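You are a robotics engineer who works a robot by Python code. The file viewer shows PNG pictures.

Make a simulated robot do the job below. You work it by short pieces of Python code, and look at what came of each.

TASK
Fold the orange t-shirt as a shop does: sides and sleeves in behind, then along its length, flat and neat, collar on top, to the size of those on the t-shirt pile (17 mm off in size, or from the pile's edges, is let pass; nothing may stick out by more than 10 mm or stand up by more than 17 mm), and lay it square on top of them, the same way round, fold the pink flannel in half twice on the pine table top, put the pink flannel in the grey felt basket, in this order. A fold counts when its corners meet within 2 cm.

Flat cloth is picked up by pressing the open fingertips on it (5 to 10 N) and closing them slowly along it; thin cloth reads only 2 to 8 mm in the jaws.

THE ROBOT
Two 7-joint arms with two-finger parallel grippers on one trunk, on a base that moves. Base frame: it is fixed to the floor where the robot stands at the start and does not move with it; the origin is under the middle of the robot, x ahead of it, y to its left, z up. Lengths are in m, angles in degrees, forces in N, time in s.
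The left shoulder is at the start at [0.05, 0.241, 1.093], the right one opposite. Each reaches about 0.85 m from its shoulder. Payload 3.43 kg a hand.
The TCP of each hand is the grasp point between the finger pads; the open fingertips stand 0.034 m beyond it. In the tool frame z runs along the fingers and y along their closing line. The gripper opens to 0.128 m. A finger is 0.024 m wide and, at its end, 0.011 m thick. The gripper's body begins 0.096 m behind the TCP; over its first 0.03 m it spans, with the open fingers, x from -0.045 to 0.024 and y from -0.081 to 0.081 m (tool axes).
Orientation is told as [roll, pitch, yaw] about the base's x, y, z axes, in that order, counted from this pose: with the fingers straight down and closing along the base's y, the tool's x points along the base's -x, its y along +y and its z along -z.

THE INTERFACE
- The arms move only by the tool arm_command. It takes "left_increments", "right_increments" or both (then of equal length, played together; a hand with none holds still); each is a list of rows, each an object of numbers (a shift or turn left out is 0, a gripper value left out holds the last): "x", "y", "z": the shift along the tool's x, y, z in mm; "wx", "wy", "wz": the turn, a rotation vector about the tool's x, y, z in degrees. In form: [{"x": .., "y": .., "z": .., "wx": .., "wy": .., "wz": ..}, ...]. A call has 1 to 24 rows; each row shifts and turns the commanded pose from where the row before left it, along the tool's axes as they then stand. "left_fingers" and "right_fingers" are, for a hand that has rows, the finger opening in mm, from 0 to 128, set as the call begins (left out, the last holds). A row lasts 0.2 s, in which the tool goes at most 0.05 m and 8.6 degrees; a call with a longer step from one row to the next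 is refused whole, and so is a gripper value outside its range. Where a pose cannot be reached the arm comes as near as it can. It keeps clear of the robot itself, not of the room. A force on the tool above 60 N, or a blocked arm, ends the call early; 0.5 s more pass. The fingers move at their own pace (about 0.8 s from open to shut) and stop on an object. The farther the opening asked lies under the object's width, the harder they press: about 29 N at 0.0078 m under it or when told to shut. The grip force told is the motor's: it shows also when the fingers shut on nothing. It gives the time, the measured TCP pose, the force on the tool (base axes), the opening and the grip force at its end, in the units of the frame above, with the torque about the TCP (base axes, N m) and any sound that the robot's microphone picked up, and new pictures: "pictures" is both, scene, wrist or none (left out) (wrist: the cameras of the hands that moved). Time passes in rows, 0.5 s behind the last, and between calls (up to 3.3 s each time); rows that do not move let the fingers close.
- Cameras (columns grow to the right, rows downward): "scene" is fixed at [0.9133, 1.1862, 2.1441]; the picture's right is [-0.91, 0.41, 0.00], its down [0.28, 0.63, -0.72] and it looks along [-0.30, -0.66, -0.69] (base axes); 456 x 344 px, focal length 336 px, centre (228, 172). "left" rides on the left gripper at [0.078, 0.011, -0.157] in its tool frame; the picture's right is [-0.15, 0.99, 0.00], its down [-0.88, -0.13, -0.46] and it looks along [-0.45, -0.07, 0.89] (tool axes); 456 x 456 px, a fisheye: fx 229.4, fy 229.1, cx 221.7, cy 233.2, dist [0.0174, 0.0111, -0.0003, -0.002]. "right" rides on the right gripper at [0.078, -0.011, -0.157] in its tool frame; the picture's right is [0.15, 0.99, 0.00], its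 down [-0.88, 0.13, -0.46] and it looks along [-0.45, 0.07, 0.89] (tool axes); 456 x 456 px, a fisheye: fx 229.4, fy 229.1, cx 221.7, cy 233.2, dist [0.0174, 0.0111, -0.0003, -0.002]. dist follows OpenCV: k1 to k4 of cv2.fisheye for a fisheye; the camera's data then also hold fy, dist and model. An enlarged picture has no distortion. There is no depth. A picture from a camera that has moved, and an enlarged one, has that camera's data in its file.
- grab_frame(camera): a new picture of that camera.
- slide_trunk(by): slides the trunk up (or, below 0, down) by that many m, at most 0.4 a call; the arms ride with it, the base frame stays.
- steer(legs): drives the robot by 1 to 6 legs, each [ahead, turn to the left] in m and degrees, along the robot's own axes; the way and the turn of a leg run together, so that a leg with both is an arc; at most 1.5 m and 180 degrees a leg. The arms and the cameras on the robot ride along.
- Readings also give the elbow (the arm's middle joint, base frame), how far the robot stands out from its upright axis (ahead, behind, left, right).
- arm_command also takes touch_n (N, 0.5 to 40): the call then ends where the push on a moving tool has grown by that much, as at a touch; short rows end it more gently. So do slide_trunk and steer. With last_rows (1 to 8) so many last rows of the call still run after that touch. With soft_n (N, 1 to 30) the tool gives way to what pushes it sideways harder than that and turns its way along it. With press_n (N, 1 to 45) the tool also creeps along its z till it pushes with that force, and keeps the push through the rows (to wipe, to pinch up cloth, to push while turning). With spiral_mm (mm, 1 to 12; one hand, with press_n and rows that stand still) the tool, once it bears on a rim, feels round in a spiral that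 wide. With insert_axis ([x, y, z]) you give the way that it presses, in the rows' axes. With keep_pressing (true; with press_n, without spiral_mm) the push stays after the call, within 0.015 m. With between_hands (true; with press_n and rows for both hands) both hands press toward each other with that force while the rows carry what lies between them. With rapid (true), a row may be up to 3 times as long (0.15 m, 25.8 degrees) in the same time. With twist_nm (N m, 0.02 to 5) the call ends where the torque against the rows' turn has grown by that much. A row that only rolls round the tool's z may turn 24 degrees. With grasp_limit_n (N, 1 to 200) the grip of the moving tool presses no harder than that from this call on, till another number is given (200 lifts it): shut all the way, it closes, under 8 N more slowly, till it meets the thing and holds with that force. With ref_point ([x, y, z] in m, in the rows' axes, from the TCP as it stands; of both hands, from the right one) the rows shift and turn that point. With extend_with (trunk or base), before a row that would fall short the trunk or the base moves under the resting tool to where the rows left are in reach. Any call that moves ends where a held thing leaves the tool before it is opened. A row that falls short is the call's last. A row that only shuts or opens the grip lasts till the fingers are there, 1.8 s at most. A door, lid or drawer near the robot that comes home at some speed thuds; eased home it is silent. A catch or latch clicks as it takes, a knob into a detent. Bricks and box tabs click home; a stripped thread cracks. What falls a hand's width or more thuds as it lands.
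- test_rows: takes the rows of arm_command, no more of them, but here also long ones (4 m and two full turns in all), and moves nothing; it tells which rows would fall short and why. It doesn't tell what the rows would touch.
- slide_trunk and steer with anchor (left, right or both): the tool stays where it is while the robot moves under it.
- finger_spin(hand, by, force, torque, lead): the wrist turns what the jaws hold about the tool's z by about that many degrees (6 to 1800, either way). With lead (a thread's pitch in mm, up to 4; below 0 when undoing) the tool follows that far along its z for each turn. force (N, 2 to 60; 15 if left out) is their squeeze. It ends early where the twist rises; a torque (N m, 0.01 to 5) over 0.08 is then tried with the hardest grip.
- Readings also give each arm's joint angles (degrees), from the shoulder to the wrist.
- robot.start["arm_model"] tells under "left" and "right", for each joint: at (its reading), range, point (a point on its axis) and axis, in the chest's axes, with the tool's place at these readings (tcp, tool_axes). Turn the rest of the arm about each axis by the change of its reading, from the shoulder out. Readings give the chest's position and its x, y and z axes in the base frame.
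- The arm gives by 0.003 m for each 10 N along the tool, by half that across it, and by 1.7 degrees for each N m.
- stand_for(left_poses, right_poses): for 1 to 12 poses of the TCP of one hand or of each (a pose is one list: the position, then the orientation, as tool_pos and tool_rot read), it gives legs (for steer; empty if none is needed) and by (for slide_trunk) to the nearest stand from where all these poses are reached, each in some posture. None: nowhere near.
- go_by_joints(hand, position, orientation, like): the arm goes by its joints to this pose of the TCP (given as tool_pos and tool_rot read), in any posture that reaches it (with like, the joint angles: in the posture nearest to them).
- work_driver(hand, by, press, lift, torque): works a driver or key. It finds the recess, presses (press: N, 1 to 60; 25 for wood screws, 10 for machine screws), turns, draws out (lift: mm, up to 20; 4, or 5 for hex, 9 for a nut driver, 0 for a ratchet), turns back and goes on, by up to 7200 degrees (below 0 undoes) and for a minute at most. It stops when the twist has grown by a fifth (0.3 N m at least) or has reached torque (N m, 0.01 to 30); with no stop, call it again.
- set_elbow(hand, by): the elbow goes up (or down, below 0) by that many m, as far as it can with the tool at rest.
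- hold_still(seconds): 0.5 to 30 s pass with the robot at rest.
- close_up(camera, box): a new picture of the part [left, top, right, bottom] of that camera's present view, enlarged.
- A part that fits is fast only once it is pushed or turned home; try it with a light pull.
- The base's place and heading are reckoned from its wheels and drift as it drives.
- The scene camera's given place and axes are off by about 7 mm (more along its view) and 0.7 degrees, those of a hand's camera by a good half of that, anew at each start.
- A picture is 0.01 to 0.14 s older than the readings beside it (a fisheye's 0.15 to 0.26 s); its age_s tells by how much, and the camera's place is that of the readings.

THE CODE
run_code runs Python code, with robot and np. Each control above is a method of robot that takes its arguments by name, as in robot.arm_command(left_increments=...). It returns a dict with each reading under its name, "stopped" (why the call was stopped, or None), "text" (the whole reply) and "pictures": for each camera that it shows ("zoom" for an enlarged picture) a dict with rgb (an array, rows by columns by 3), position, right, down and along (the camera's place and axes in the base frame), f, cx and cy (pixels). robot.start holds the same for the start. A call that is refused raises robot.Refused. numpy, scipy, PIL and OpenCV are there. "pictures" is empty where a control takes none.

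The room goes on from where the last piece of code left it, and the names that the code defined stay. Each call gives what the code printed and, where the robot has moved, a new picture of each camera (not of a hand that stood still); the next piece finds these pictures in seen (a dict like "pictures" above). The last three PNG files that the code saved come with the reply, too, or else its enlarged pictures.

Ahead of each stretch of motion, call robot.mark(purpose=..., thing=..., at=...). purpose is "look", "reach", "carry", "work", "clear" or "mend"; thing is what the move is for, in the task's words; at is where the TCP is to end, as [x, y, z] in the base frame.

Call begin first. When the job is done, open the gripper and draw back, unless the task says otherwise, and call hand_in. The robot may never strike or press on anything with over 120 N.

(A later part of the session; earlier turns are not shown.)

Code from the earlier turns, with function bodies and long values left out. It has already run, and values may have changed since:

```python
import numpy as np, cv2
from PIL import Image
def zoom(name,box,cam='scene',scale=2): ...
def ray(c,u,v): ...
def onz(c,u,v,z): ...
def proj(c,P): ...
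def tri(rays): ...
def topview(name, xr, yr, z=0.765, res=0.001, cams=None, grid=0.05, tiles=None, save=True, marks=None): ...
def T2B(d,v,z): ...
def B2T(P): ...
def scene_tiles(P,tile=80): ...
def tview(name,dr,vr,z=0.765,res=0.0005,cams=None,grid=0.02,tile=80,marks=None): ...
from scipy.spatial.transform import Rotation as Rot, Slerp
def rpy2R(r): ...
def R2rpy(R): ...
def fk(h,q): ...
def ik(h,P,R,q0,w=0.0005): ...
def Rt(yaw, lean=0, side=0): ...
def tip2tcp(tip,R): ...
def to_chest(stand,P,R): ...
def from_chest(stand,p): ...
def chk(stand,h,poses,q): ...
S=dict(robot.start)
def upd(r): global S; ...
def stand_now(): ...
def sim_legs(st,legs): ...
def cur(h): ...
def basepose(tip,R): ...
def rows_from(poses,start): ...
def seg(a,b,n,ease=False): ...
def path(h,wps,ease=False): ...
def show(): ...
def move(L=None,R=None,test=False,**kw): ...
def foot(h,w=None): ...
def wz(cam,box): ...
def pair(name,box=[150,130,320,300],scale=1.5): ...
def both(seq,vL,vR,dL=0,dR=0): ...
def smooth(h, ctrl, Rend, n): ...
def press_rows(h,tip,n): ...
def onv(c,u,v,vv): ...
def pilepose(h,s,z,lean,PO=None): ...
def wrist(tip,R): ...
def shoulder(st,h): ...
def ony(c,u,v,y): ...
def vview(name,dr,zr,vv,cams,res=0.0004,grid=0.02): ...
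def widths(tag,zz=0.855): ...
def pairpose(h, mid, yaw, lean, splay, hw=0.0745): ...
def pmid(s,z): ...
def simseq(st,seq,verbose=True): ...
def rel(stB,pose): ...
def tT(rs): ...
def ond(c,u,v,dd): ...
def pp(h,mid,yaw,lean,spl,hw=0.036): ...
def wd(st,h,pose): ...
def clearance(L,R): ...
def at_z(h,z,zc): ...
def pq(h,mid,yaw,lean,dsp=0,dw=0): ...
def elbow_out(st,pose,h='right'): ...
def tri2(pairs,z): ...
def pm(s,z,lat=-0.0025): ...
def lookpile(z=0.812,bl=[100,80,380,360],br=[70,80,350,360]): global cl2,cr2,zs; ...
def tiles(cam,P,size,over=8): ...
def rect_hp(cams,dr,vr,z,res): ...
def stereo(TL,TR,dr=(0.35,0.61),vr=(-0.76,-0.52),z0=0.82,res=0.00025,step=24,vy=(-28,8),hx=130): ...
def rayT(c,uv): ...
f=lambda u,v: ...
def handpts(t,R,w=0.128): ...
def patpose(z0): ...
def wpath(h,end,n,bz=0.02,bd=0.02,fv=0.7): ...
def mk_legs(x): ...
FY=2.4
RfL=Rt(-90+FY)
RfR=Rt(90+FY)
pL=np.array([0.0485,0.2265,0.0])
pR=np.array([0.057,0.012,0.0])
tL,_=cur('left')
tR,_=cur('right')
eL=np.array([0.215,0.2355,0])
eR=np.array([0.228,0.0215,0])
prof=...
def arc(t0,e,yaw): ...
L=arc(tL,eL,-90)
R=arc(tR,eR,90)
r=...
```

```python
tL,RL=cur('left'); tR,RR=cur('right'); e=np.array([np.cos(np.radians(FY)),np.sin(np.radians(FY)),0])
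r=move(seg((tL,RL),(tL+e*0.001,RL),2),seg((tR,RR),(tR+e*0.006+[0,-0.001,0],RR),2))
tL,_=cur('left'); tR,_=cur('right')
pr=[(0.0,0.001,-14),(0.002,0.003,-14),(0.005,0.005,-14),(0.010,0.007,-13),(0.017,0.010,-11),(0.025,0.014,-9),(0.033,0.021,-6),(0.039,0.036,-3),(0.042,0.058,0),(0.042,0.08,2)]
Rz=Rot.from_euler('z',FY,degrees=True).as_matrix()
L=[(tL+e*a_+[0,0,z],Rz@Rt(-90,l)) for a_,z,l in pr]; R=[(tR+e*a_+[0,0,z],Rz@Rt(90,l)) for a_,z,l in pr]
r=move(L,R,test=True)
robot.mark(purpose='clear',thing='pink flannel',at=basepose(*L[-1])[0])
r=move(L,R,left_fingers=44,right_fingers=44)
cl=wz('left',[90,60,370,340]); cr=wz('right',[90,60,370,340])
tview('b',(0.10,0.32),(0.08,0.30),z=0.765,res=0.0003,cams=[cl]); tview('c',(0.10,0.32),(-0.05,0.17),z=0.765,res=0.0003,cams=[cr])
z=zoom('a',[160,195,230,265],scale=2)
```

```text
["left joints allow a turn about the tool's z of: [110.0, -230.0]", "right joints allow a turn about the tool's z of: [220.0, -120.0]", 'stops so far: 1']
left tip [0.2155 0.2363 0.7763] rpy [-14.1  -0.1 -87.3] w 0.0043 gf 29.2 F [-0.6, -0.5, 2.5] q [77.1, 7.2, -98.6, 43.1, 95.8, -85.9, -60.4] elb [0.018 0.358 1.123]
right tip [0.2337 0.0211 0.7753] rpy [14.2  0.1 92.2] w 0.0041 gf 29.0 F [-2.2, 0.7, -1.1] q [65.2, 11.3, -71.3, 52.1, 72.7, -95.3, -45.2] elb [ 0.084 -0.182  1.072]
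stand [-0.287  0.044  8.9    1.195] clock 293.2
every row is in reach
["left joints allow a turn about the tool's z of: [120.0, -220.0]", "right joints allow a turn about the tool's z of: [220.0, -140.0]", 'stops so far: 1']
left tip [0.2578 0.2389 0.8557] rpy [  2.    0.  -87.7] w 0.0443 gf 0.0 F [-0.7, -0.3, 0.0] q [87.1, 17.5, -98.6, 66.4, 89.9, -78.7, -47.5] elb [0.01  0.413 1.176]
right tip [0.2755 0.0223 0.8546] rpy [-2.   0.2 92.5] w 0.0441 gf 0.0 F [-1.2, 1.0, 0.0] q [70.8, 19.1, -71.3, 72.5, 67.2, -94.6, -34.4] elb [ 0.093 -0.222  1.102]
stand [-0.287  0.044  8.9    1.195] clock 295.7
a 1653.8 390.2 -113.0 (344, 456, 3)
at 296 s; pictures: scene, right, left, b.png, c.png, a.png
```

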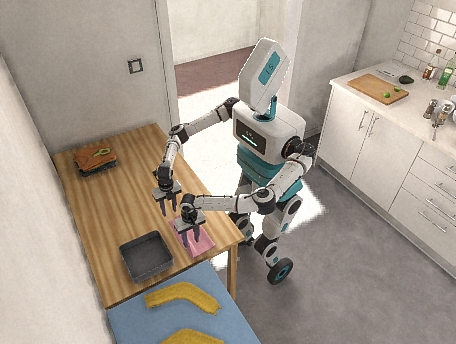

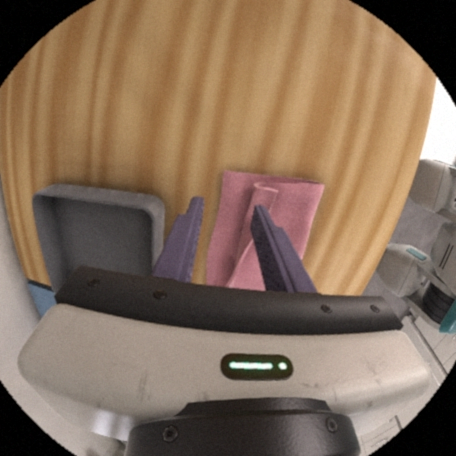

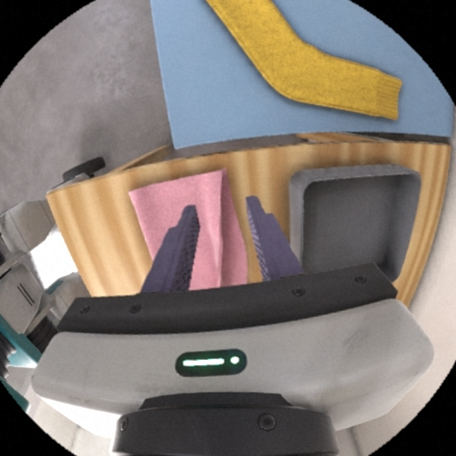

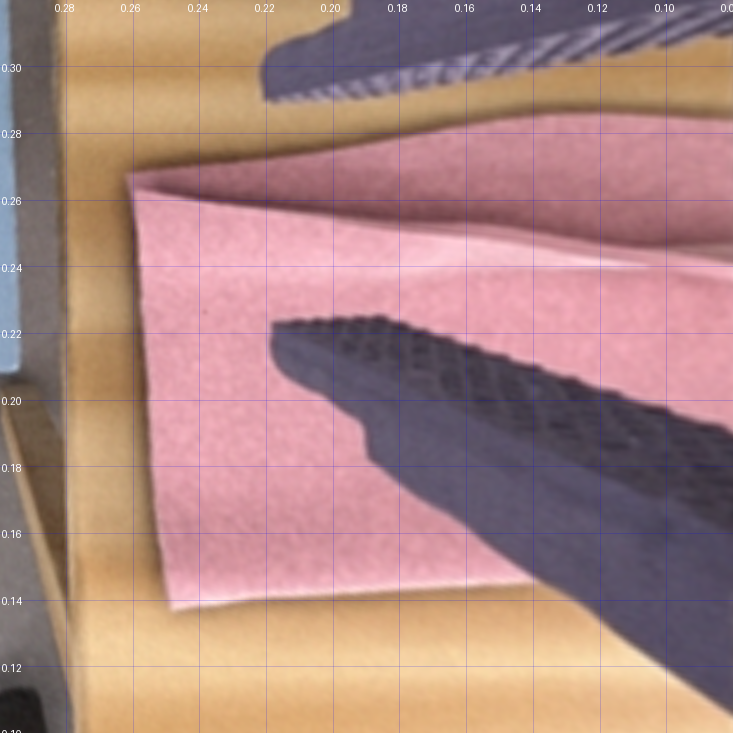

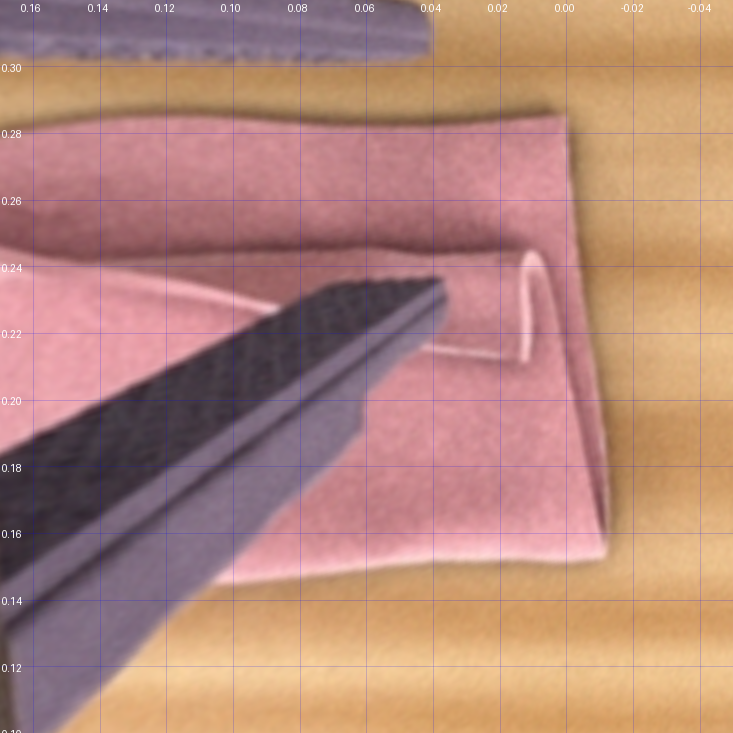

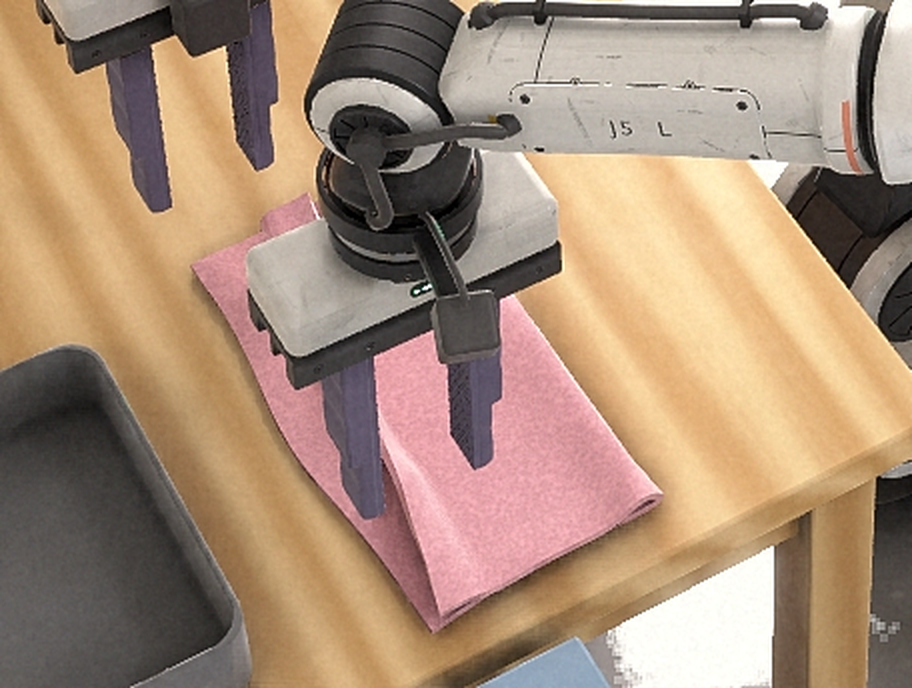

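```python
c0=dict(robot.grab_frame(camera='right')['pictures']['right']); uv=proj(c0,np.array([T2B(0.235,0.06,0.775)]))[0]; print(uv)
cr=wz('right',[int(uv[0]-70),int(uv[1]-70),int(uv[0]+70),int(uv[1]+70)]); Image.fromarray(cr['rgb']).resize((912,912),Image.LANCZOS).save('b.png')
c0=dict(robot.grab_frame(camera='left')['pictures']['left']); uv=proj(c0,np.array([T2B(0.235,0.15,0.775)]))[0]; print(uv)
cl=wz('left',[int(uv[0]-70),int(uv[1]-70),int(uv[0]+70),int(uv[1]+70)]); Image.fromarray(cl['rgb']).resize((912,912),Image.LANCZOS).save('c.png')
z=zoom('a',[168,205,208,245],scale=2)
print(B2T(np.array(cr['position'])),B2T(np.array(cl['position'])))
```

```text
[248.77868443 223.76426993]
[210.14649265 252.50589444]
a 2894.1 572.0 -283.8 (344, 456, 3)
[ 0.28894779 -0.05471488  1.04649893] [0.25854331 0.3156913  1.04695812]
at 296 s; pictures: b.png, c.png, a.png
```

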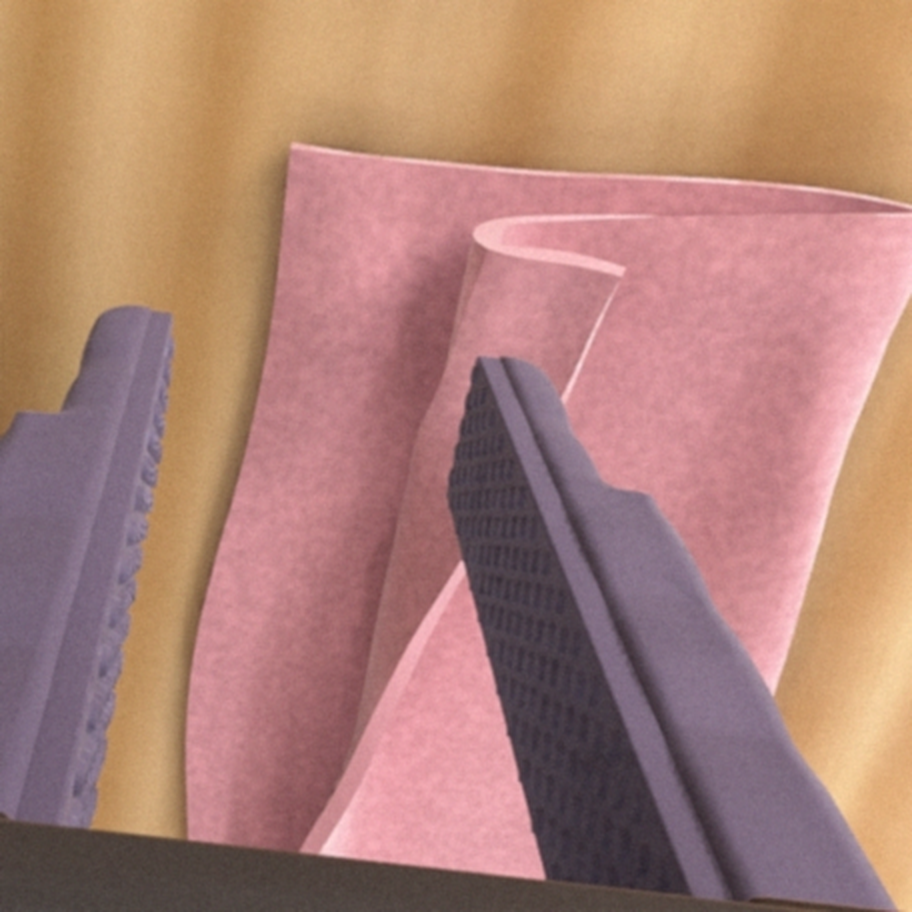

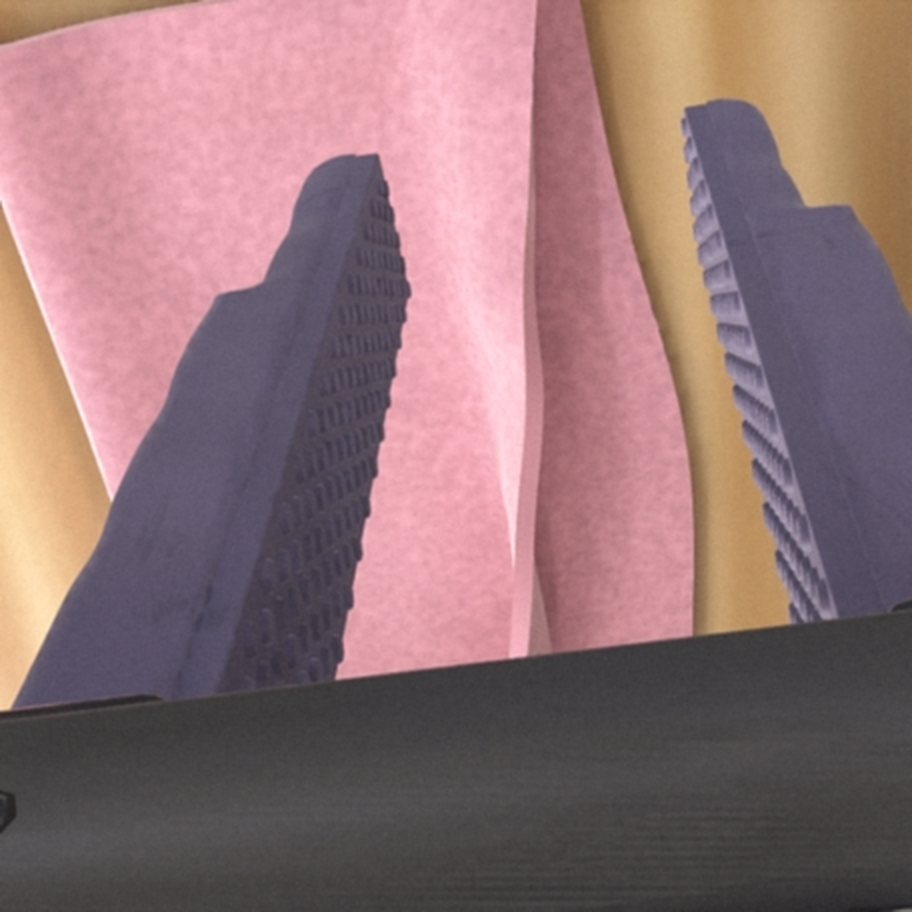

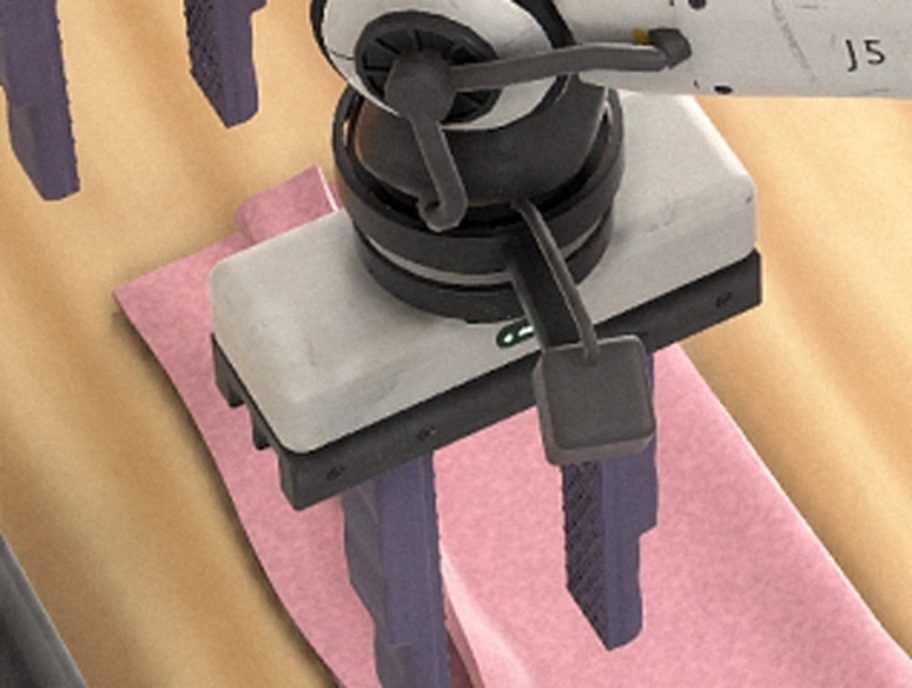

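```python
Rs=Rz@Rt(90,0)
R=smooth('right',[(0.22,0.04,0.86),(0.172,0.07,0.83),(0.178,0.07,0.785)],Rs,7)
R+=[(np.array(p),Rs) for p in[(0.192,0.068,0.777),(0.210,0.064,0.776),(0.228,0.059,0.776),(0.246,0.053,0.776),(0.264,0.046,0.776),(0.280,0.040,0.778),(0.289,0.036,0.790),(0.285,0.028,0.815),(0.27,0.015,0.845),(0.255,0.0,0.87)]]
Lh=(np.array([0.200,0.229,0.83]),Rt(FY+2))
L=smooth('left',[(0.24,0.26,0.865),(0.205,0.245,0.86),Lh[0]],Lh[1],17)
print(clearance(L,R)); print(max(np.linalg.norm([w['wx'],w['wy'],w['wz']]) for w in rows_from(L,cur('left'))))
r=move(L,R,test=True)
if 'every row' in r['text'] and min(clearance(L,R))>0.02:
    robot.mark(purpose='mend',thing='pink flannel',at=basepose(*R[12])[0])
    r=move(L,R,left_fingers=38,right_fingers=0)
    cl=wz('left',[90,60,400,370]); cr=wz('right',[90,60,370,340])
    tview('b',(0.10,0.32),(0.04,0.30),z=0.765,res=0.0003,cams=[cl],marks=foot('left')); tview('c',(0.10,0.32),(-0.05,0.21),z=0.765,res=0.0003,cams=[cr])
    z=zoom('a',[160,195,230,265],scale=2)
```

```text
[0.075, 0.066, 0.056, 0.044, 0.033, 0.022, 0.018, 0.017, 0.02, 0.027, 0.032, 0.043, 0.051, 0.053, 0.059, 0.069, 0.088]
8.69881552994691
every row is in reach
at 296 s; pictures: scene
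```

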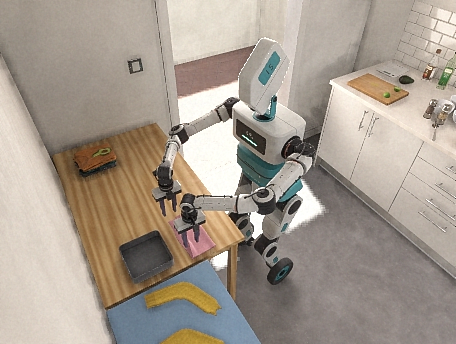

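```python
L=smooth('left',[(0.24,0.30,0.865),(0.205,0.30,0.87),Lh[0]],Lh[1],18); R.append((np.array([0.248,-0.006,0.88]),Rs))
print(clearance(L,R)); print(max(np.linalg.norm([w['wx'],w['wy'],w['wz']]) for w in rows_from(L,cur('left'))))
r=move(L,R,test=True)
if 'every row' in r['text'] and min(clearance(L,R))>0.03:
    robot.mark(purpose='mend',thing='pink flannel',at=basepose(*R[12])[0])
    r=move(L,R,left_fingers=38,right_fingers=0)
    cl=wz('left',[90,60,400,370]); cr=wz('right',[90,60,370,340])
    tview('b',(0.10,0.32),(0.04,0.30),z=0.765,res=0.0003,cams=[cl],marks=foot('left')); tview('c',(0.10,0.32),(-0.05,0.21),z=0.765,res=0.0003,cams=[cr])
    z=zoom('a',[160,195,230,265],scale=2)
```

```text
[0.079, 0.074, 0.068, 0.064, 0.056, 0.051, 0.049, 0.051, 0.055, 0.06, 0.065, 0.073, 0.078, 0.077, 0.077, 0.081, 0.093, 0.097]
8.1972253506185
every row is in reach
["left joints allow a turn about the tool's z of: [220.0, -110.0]", "right joints allow a turn about the tool's z of: [210.0, -140.0]", 'stops so far: 1']
left tip [0.2002 0.2284 0.8296] rpy [-0.1  0.3  4.3] w 0.0383 gf 0.1 F [0.0, 0.9, 1.1] q [86.1, 22.5, -101.7, 80.4, 88.9, -76.6, 53.7] elb [-0.003  0.437  1.171]
right tip [ 0.249  -0.0061  0.8806] rpy [-0.  -0.1 92.4] w 0.0 gf 15.5 F [-0.3, -0.1, -0.4] q [71.3, 25.6, -69.5, 82.1, 71.5, -99.2, -31.4] elb [ 0.089 -0.257  1.109]
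stand [-0.287  0.044  8.9    1.195] clock 299.8
a 1653.8 390.2 -113.0 (344, 456, 3)
at 300 s; pictures: scene, right, left, b.png, c.png, a.png
```

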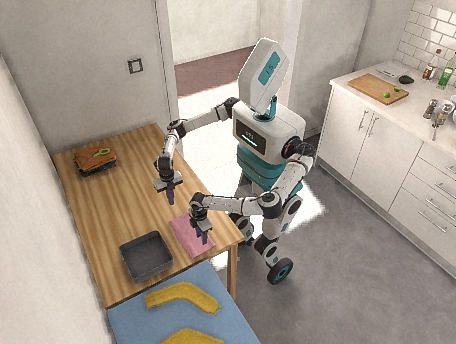

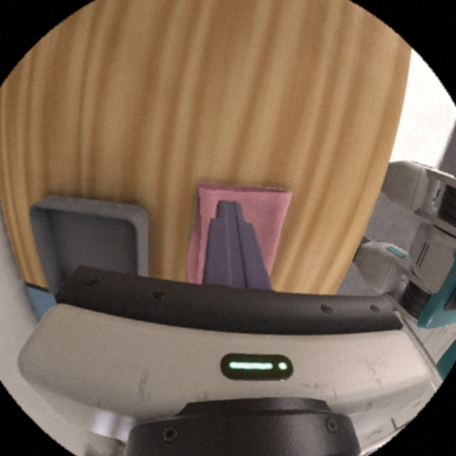

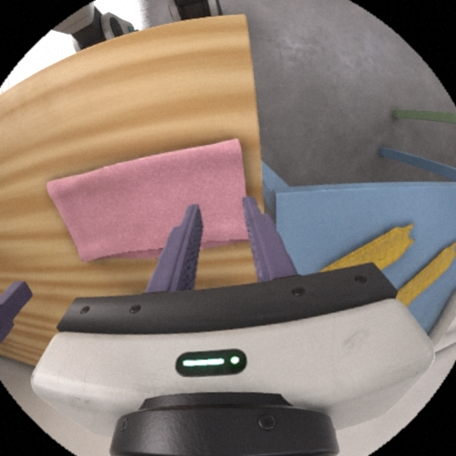

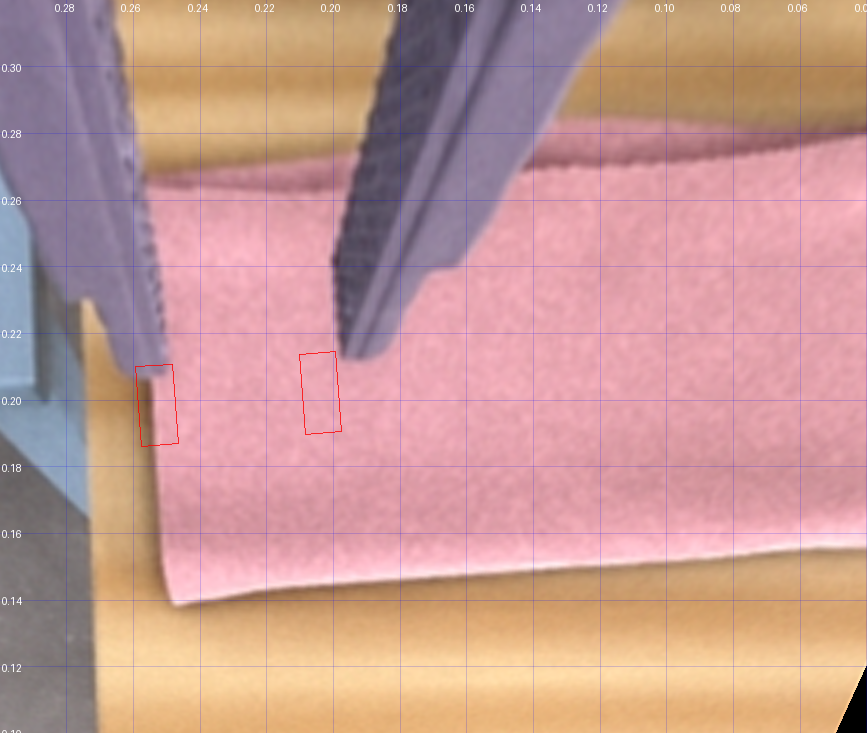

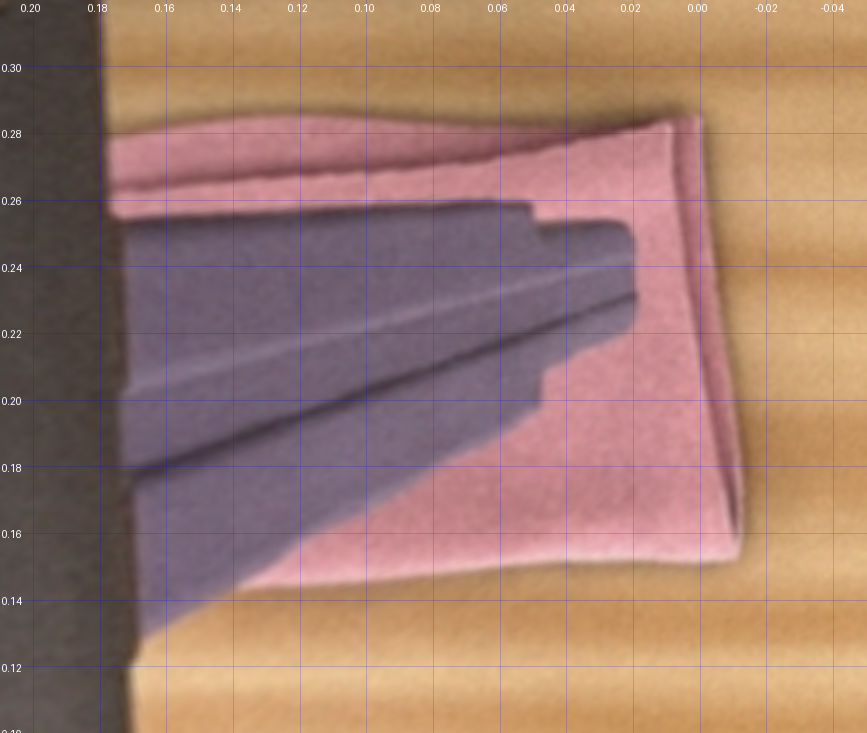

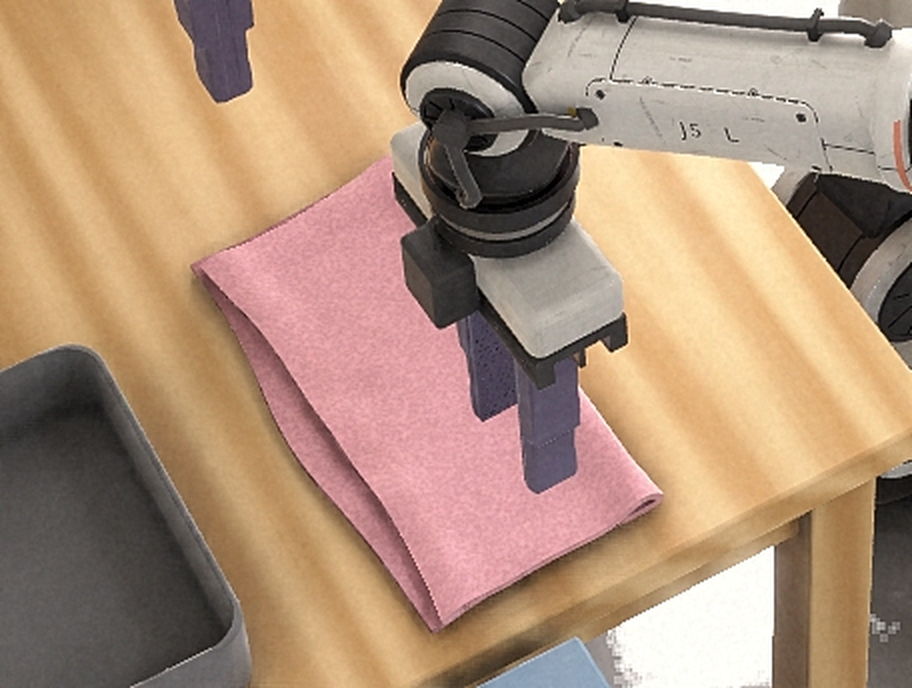

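```python
pL=np.array([0.2045,0.2270,0.0]); Rf2=Rt(5.8)
L=path('left',[(pL+[0,0,0.772],Rf2,6)],True)
R=smooth('right',[(0.22,-0.09,0.885),(0.185,-0.165,0.87)],Rt(92,0,6),6)
robot.mark(purpose='reach',thing='pink flannel',at=basepose(pL+[0,0,0.766],Rf2)[0])
r=move(L,R,right_fingers=44)
r=upd(robot.arm_command(left_increments=press_rows('left',pL+[0,0,0.7665],9),press_n=7)); show(); print(r['stopped'])
if S['left_contact_force'][2]>4.5:
    robot.mark(purpose='work',thing='pink flannel',at=basepose(np.array([0.215,0.04,0.782]),Rf2)[0])
    r=upd(robot.arm_command(left_increments=[dict(x=0)]*8,press_n=7,left_fingers=0,grasp_limit_n=7.5)); show()
cl=wz('left',[30,60,330,360]); Image.fromarray(cl['rgb']).resize((912,912),Image.LANCZOS).save('c.png')
tview('b',(0.10,0.32),(-0.02,0.30),z=0.765,res=0.0003,cams=[cl],marks=foot('left'))
z=zoom('a',[160,195,230,265],scale=2)
```

```text
["left joints allow a turn about the tool's z of: [220.0, -120.0]", "right joints allow a turn about the tool's z of: [210.0, -130.0]", 'stops so far: 1']
left tip [0.2048 0.2272 0.7724] rpy [ 0.1 -0.2  5.8] w 0.0383 gf 0.1 F [-1.3, -1.1, 2.3] q [80.0, 20.0, -103.1, 75.0, 84.7, -71.7, 53.8] elb [-1.000e-03  4.250e-01  1.138e+00]
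right tip [ 0.1842 -0.1653  0.8695] rpy [-0.4 -6.  91.8] w 0.0443 gf 0.0 F [-0.2, 0.2, 0.3] q [58.0, 60.4, -60.7, 108.5, 79.3, -90.7, -39.1] elb [-0.015 -0.419  1.114]
stand [-0.287  0.044  8.9    1.195] clock 301.4
left tip [0.2047 0.2272 0.7668] rpy [ 0.  -0.3  5.9] w 0.0382 gf 0.1 F [1.8, -0.3, 6.4] q [79.3, 19.9, -103.1, 74.6, 84.2, -71.1, 53.8] elb [-1.000e-03  4.240e-01  1.135e+00]
right tip [ 0.1842 -0.1651  0.8695] rpy [-0.3 -5.9 91.8] w 0.0443 gf 0.0 F [-0.5, 0.2, 0.3] q [58.2, 60.2, -60.7, 108.4, 79.3, -90.9, -39.1] elb [-0.013 -0.418  1.114]
stand [-0.287  0.044  8.9    1.195] clock 303.5
None
left tip [0.2043 0.2262 0.7672] rpy [-0.  -0.1  5.9] w 0.0124 gf 5.3 F [-1.2, -2.1, 7.1] q [79.2, 19.7, -102.9, 74.4, 84.3, -71.3, 53.7] elb [-1.000e-03  4.230e-01  1.134e+00]
right tip [ 0.184  -0.1652  0.8697] rpy [-0.3 -5.9 91.8] w 0.0443 gf 0.0 F [-0.5, 0.2, 0.2] q [58.2, 60.2, -60.7, 108.4, 79.3, -90.9, -39.1] elb [-0.013 -0.418  1.114]
stand [-0.287  0.044  8.9    1.195] clock 307.4
a 1653.8 390.2 -113.0 (344, 456, 3)
at 307 s; pictures: scene, right, left, c.png, b.png, a.png
```

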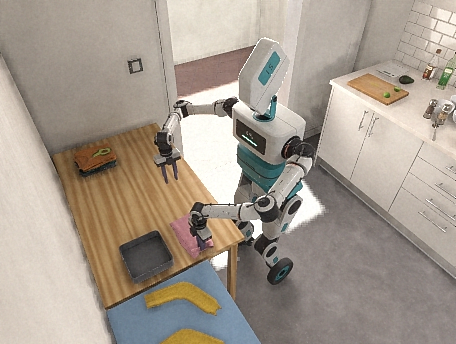

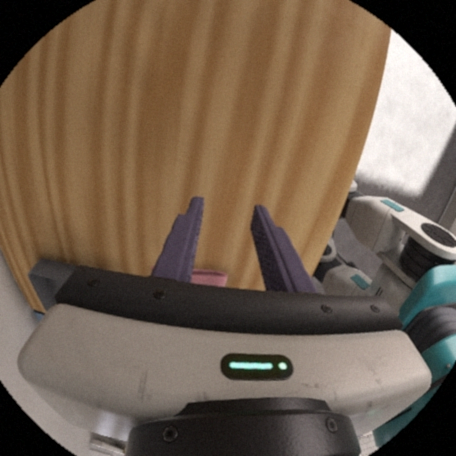

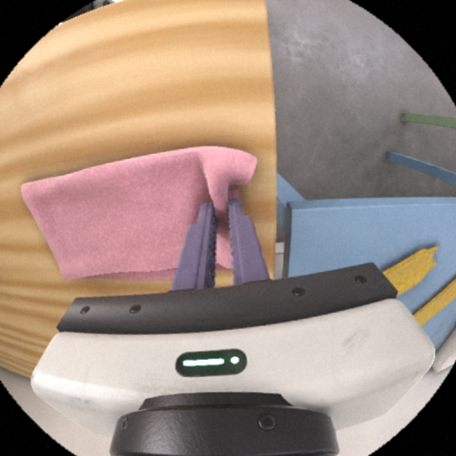

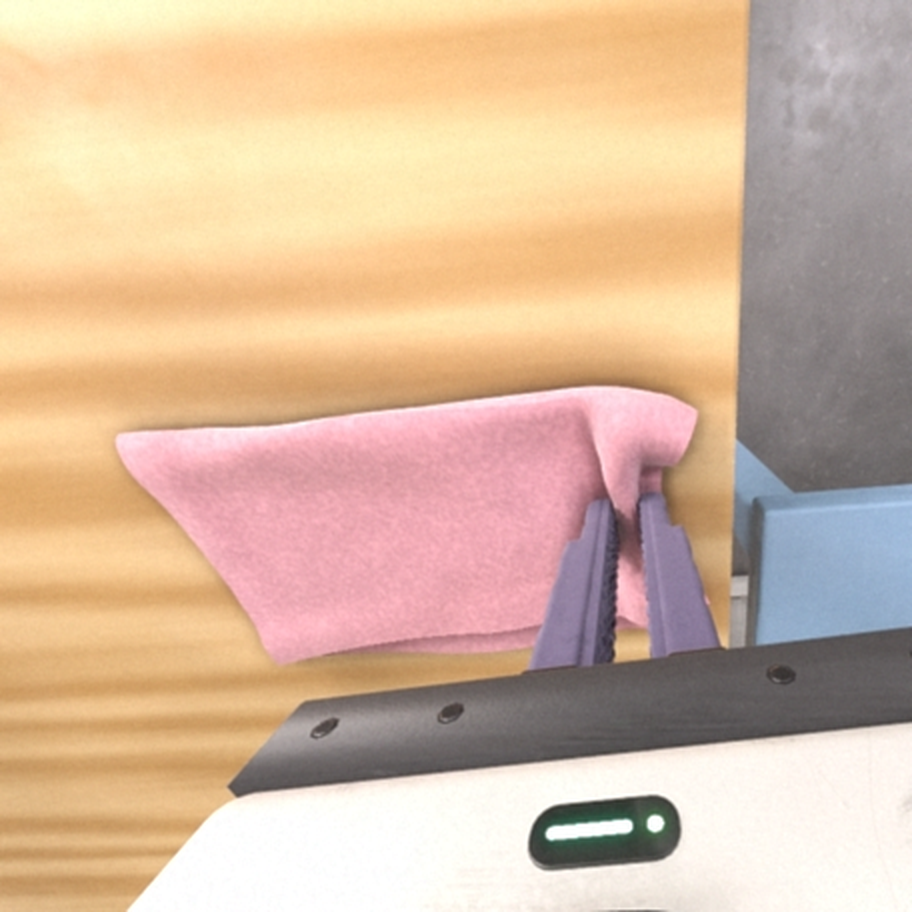

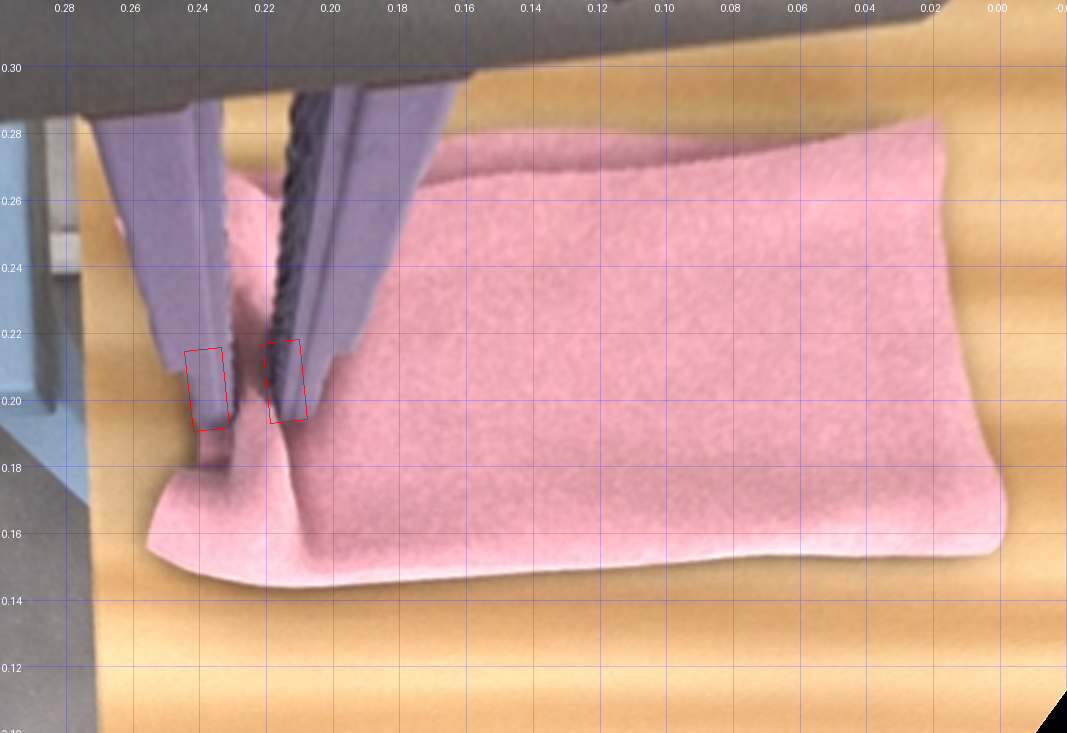

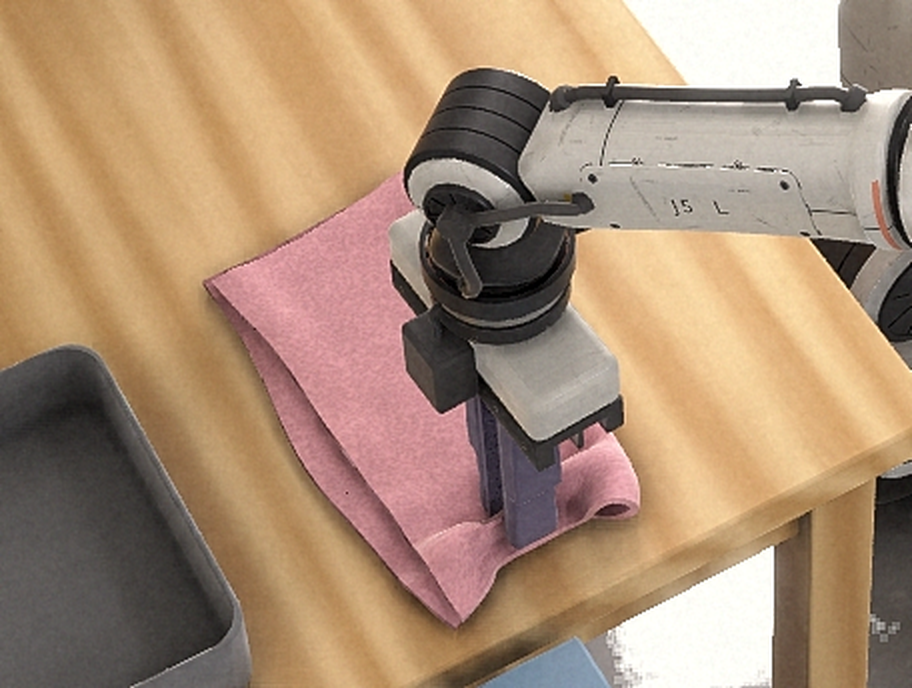

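```python
tL,_=cur('left'); eL=np.array([0.2165,0.054,0])
prof=[(0,0.768,0),(0.01,0.773,0),(0.05,0.784,0),(0.12,0.799,1),(0.21,0.815,2),(0.31,0.829,3),(0.42,0.839,5),(0.53,0.843,7),(0.64,0.839,9),(0.75,0.830,10),(0.85,0.818,11),(0.93,0.805,12),(0.98,0.793,12),(1.0,0.786,12)]
L=[]
for s,z,l in prof:
    p=tL*(1-s)+eL*s; p[2]=z; L.append((p,Rot.from_euler('z',5.8-2.2*s,degrees=True).as_matrix()@Rt(0,2*s,l)))
print(clearance(L,[cur('right')]*len(L)))
r=move(L,None,test=True)
if 'every row' in r['text']:
    r=move(L,None,grasp_limit_n=25)
    cl=wz('left',[110,90,350,330]); Image.fromarray(cl['rgb']).resize((912,912),Image.LANCZOS).save('c.png')
    tview('b',(0.10,0.32),(-0.04,0.20),z=0.768,res=0.0003,cams=[cl],marks=foot('left'))
    z=zoom('a',[160,195,215,250],scale=2)
```

```text
[0.276, 0.273, 0.263, 0.244, 0.222, 0.2, 0.174, 0.15, 0.129, 0.106, 0.083, 0.062, 0.052, 0.049]
left hand would fall short: row 13, 14 (row 13: the arm would meet the robot's body; short by 0.007 m and 0.0 degrees; the last pose is in reach with the trunk moved by -0.05 m; with extend_with the robot looks for a place from which the rows are in reach)
at 307 s; pictures: scene
```

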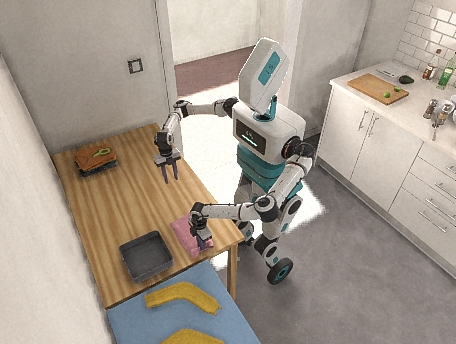

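```python
def Rfold(s,l,ft=6): return Rot.from_euler('z',5.8-2.2*s,degrees=True).as_matrix()@Rt(0,ft*s,l)
L=[]
for s,z,l in prof:
    p=tL*(1-s)+eL*s; p[2]=z; L.append((p,Rfold(s,l*10/12)))
r=move(L+[(np.array([0.219,0.0,0.79]),Rfold(1,-2))],None,test=True)
if 'every row' in r['text']:
    r=move(L,None,grasp_limit_n=25)
    cl=wz('left',[110,90,350,330]); Image.fromarray(cl['rgb']).resize((912,912),Image.LANCZOS).save('c.png')
    tview('b',(0.10,0.32),(-0.04,0.20),z=0.768,res=0.0003,cams=[cl],marks=foot('left'))
    z=zoom('a',[160,195,215,250],scale=2)
```

```text
every row is in reach
["left joints allow a turn about the tool's z of: [230.0, -110.0]", 'stops so far: 1']
left tip [0.2161 0.0545 0.7837] rpy [10.2 -6.2  2.6] w 0.0083 gf 22.1 F [0.4, 1.6, 4.0] q [78.8, -14.7, -105.1, 51.4, 78.6, -80.0, 64.2] elb [0.023 0.241 1.132]
right tip [ 0.1843 -0.1649  0.8696] rpy [-0.3 -5.9 91.8] w 0.0443 gf 0.0 F [-0.7, 0.4, -0.4] q [58.2, 60.2, -60.7, 108.4, 79.3, -90.9, -39.1] elb [-0.013 -0.418  1.114]
stand [-0.287  0.044  8.9    1.195] clock 310.8
a 2104.8 481.3 -143.9 (344, 456, 3)
at 311 s; pictures: scene, left, c.png, b.png, a.png
```

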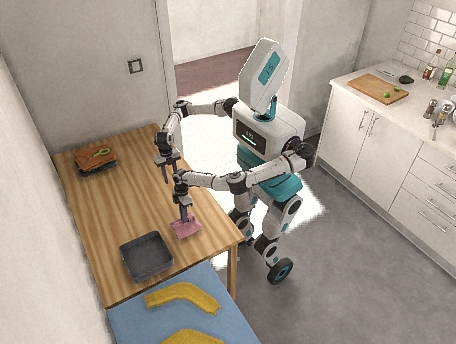

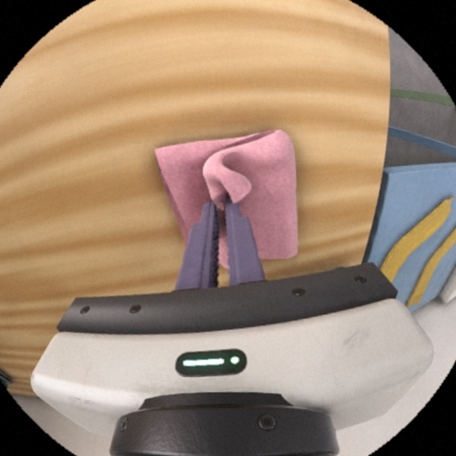

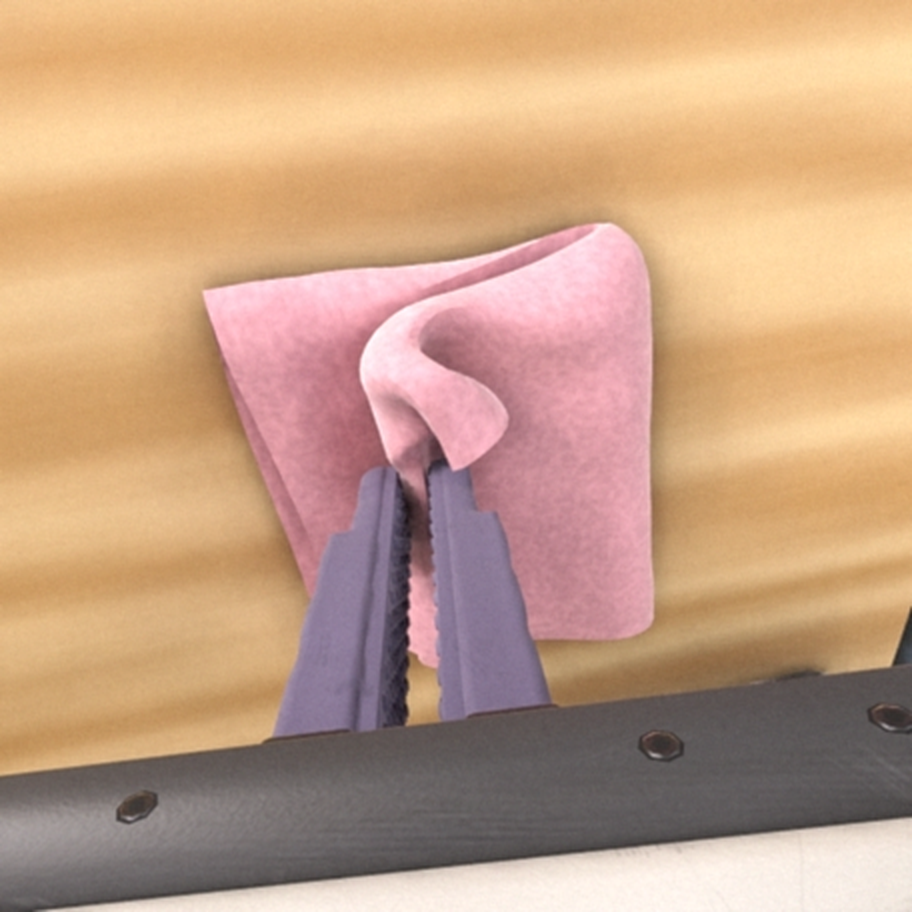

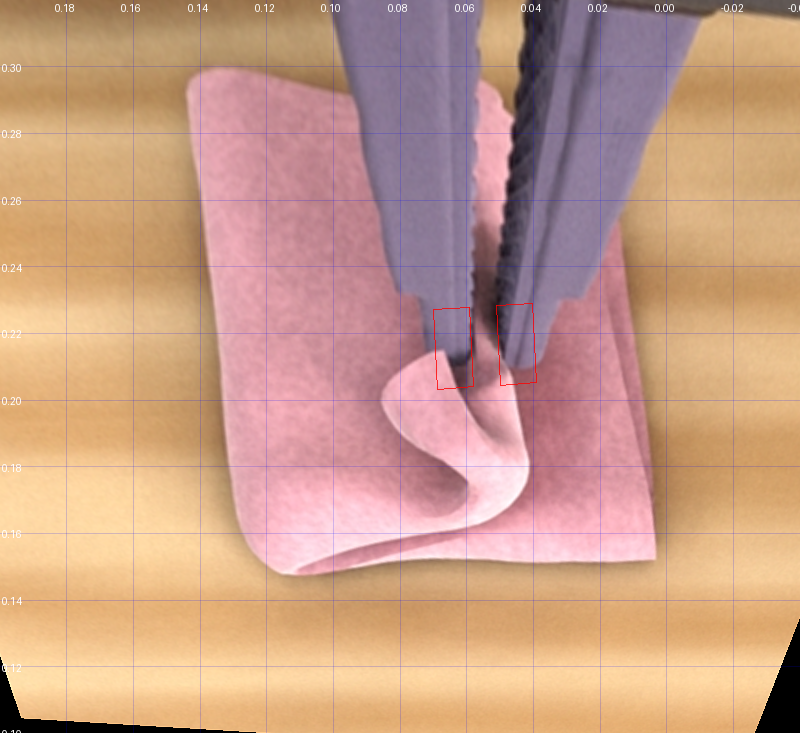

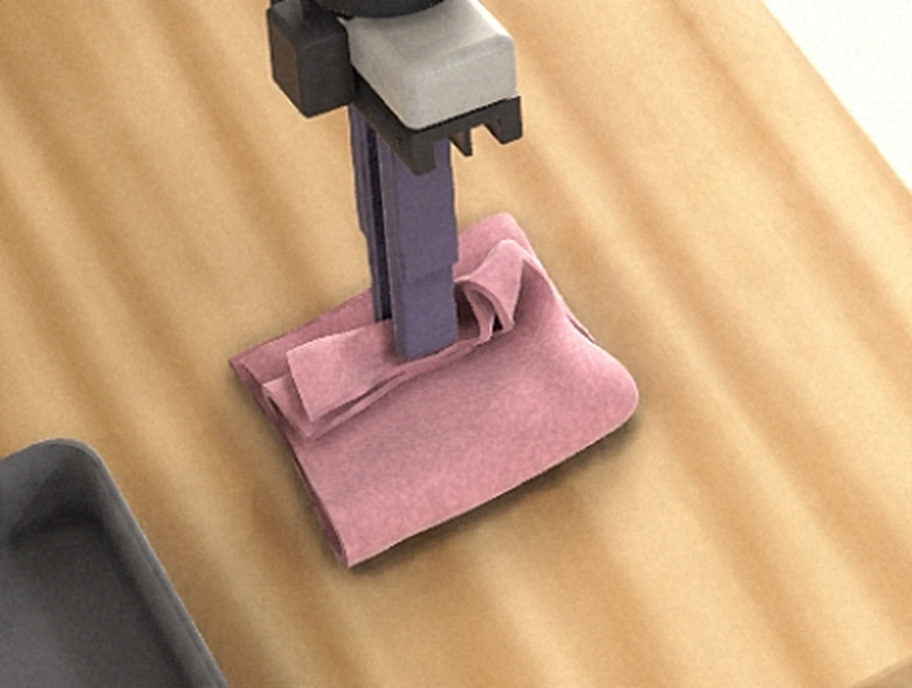

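```python
tL,_=cur('left'); e=np.array([0.045,-1,0])
pr=[(0.0,0.785,10),(0.0,0.786,9),(0.001,0.786,8),(0.006,0.786,7),(0.016,0.786,5),(0.028,0.785,3),(0.040,0.785,1),(0.052,0.785,-1),(0.062,0.787,-3),(0.069,0.795,-4),(0.070,0.812,-4),(0.064,0.835,-3),(0.052,0.858,-2)]
L=[]
for a_,z,l in pr:
    p=tL+e*a_; p[2]=z; L.append((p,Rfold(1,l)))
print(clearance(L,[cur('right')]*len(L)))
r=move(L,None,test=True)
if 'every row' in r['text']:
    r=move(L,None,left_fingers=56)
    cl=wz('left',[150,90,390,330]); Image.fromarray(cl['rgb']).resize((912,912),Image.LANCZOS).save('c.png')
    tview('b',(0.10,0.32),(-0.04,0.20),z=0.770,res=0.0003,cams=[cl])
    z=zoom('a',[160,195,215,250],scale=2)
```

```text
[0.059, 0.064, 0.068, 0.069, 0.069, 0.067, 0.064, 0.061, 0.058, 0.051, 0.044, 0.045, 0.041]
every row is in reach
["left joints allow a turn about the tool's z of: [230.0, -110.0]", 'stops so far: 1']
left tip [0.2193 0.0023 0.8579] rpy [-2.  -5.8  3.9] w 0.056 gf 0.0 F [0.3, -0.3, 0.1] q [85.4, -11.0, -97.3, 59.0, 84.9, -77.9, 65.9] elb [0.031 0.262 1.168]
right tip [ 0.1845 -0.165   0.8697] rpy [-0.3 -5.9 91.8] w 0.0443 gf 0.0 F [-1.3, 0.3, -0.3] q [58.2, 60.2, -60.7, 108.4, 79.4, -91.0, -39.1] elb [-0.013 -0.418  1.113]
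stand [-0.287  0.044  8.9    1.194] clock 313.8
a 2104.8 481.3 -143.9 (344, 456, 3)
at 314 s; pictures: scene, left, c.png, b.png, a.png
```

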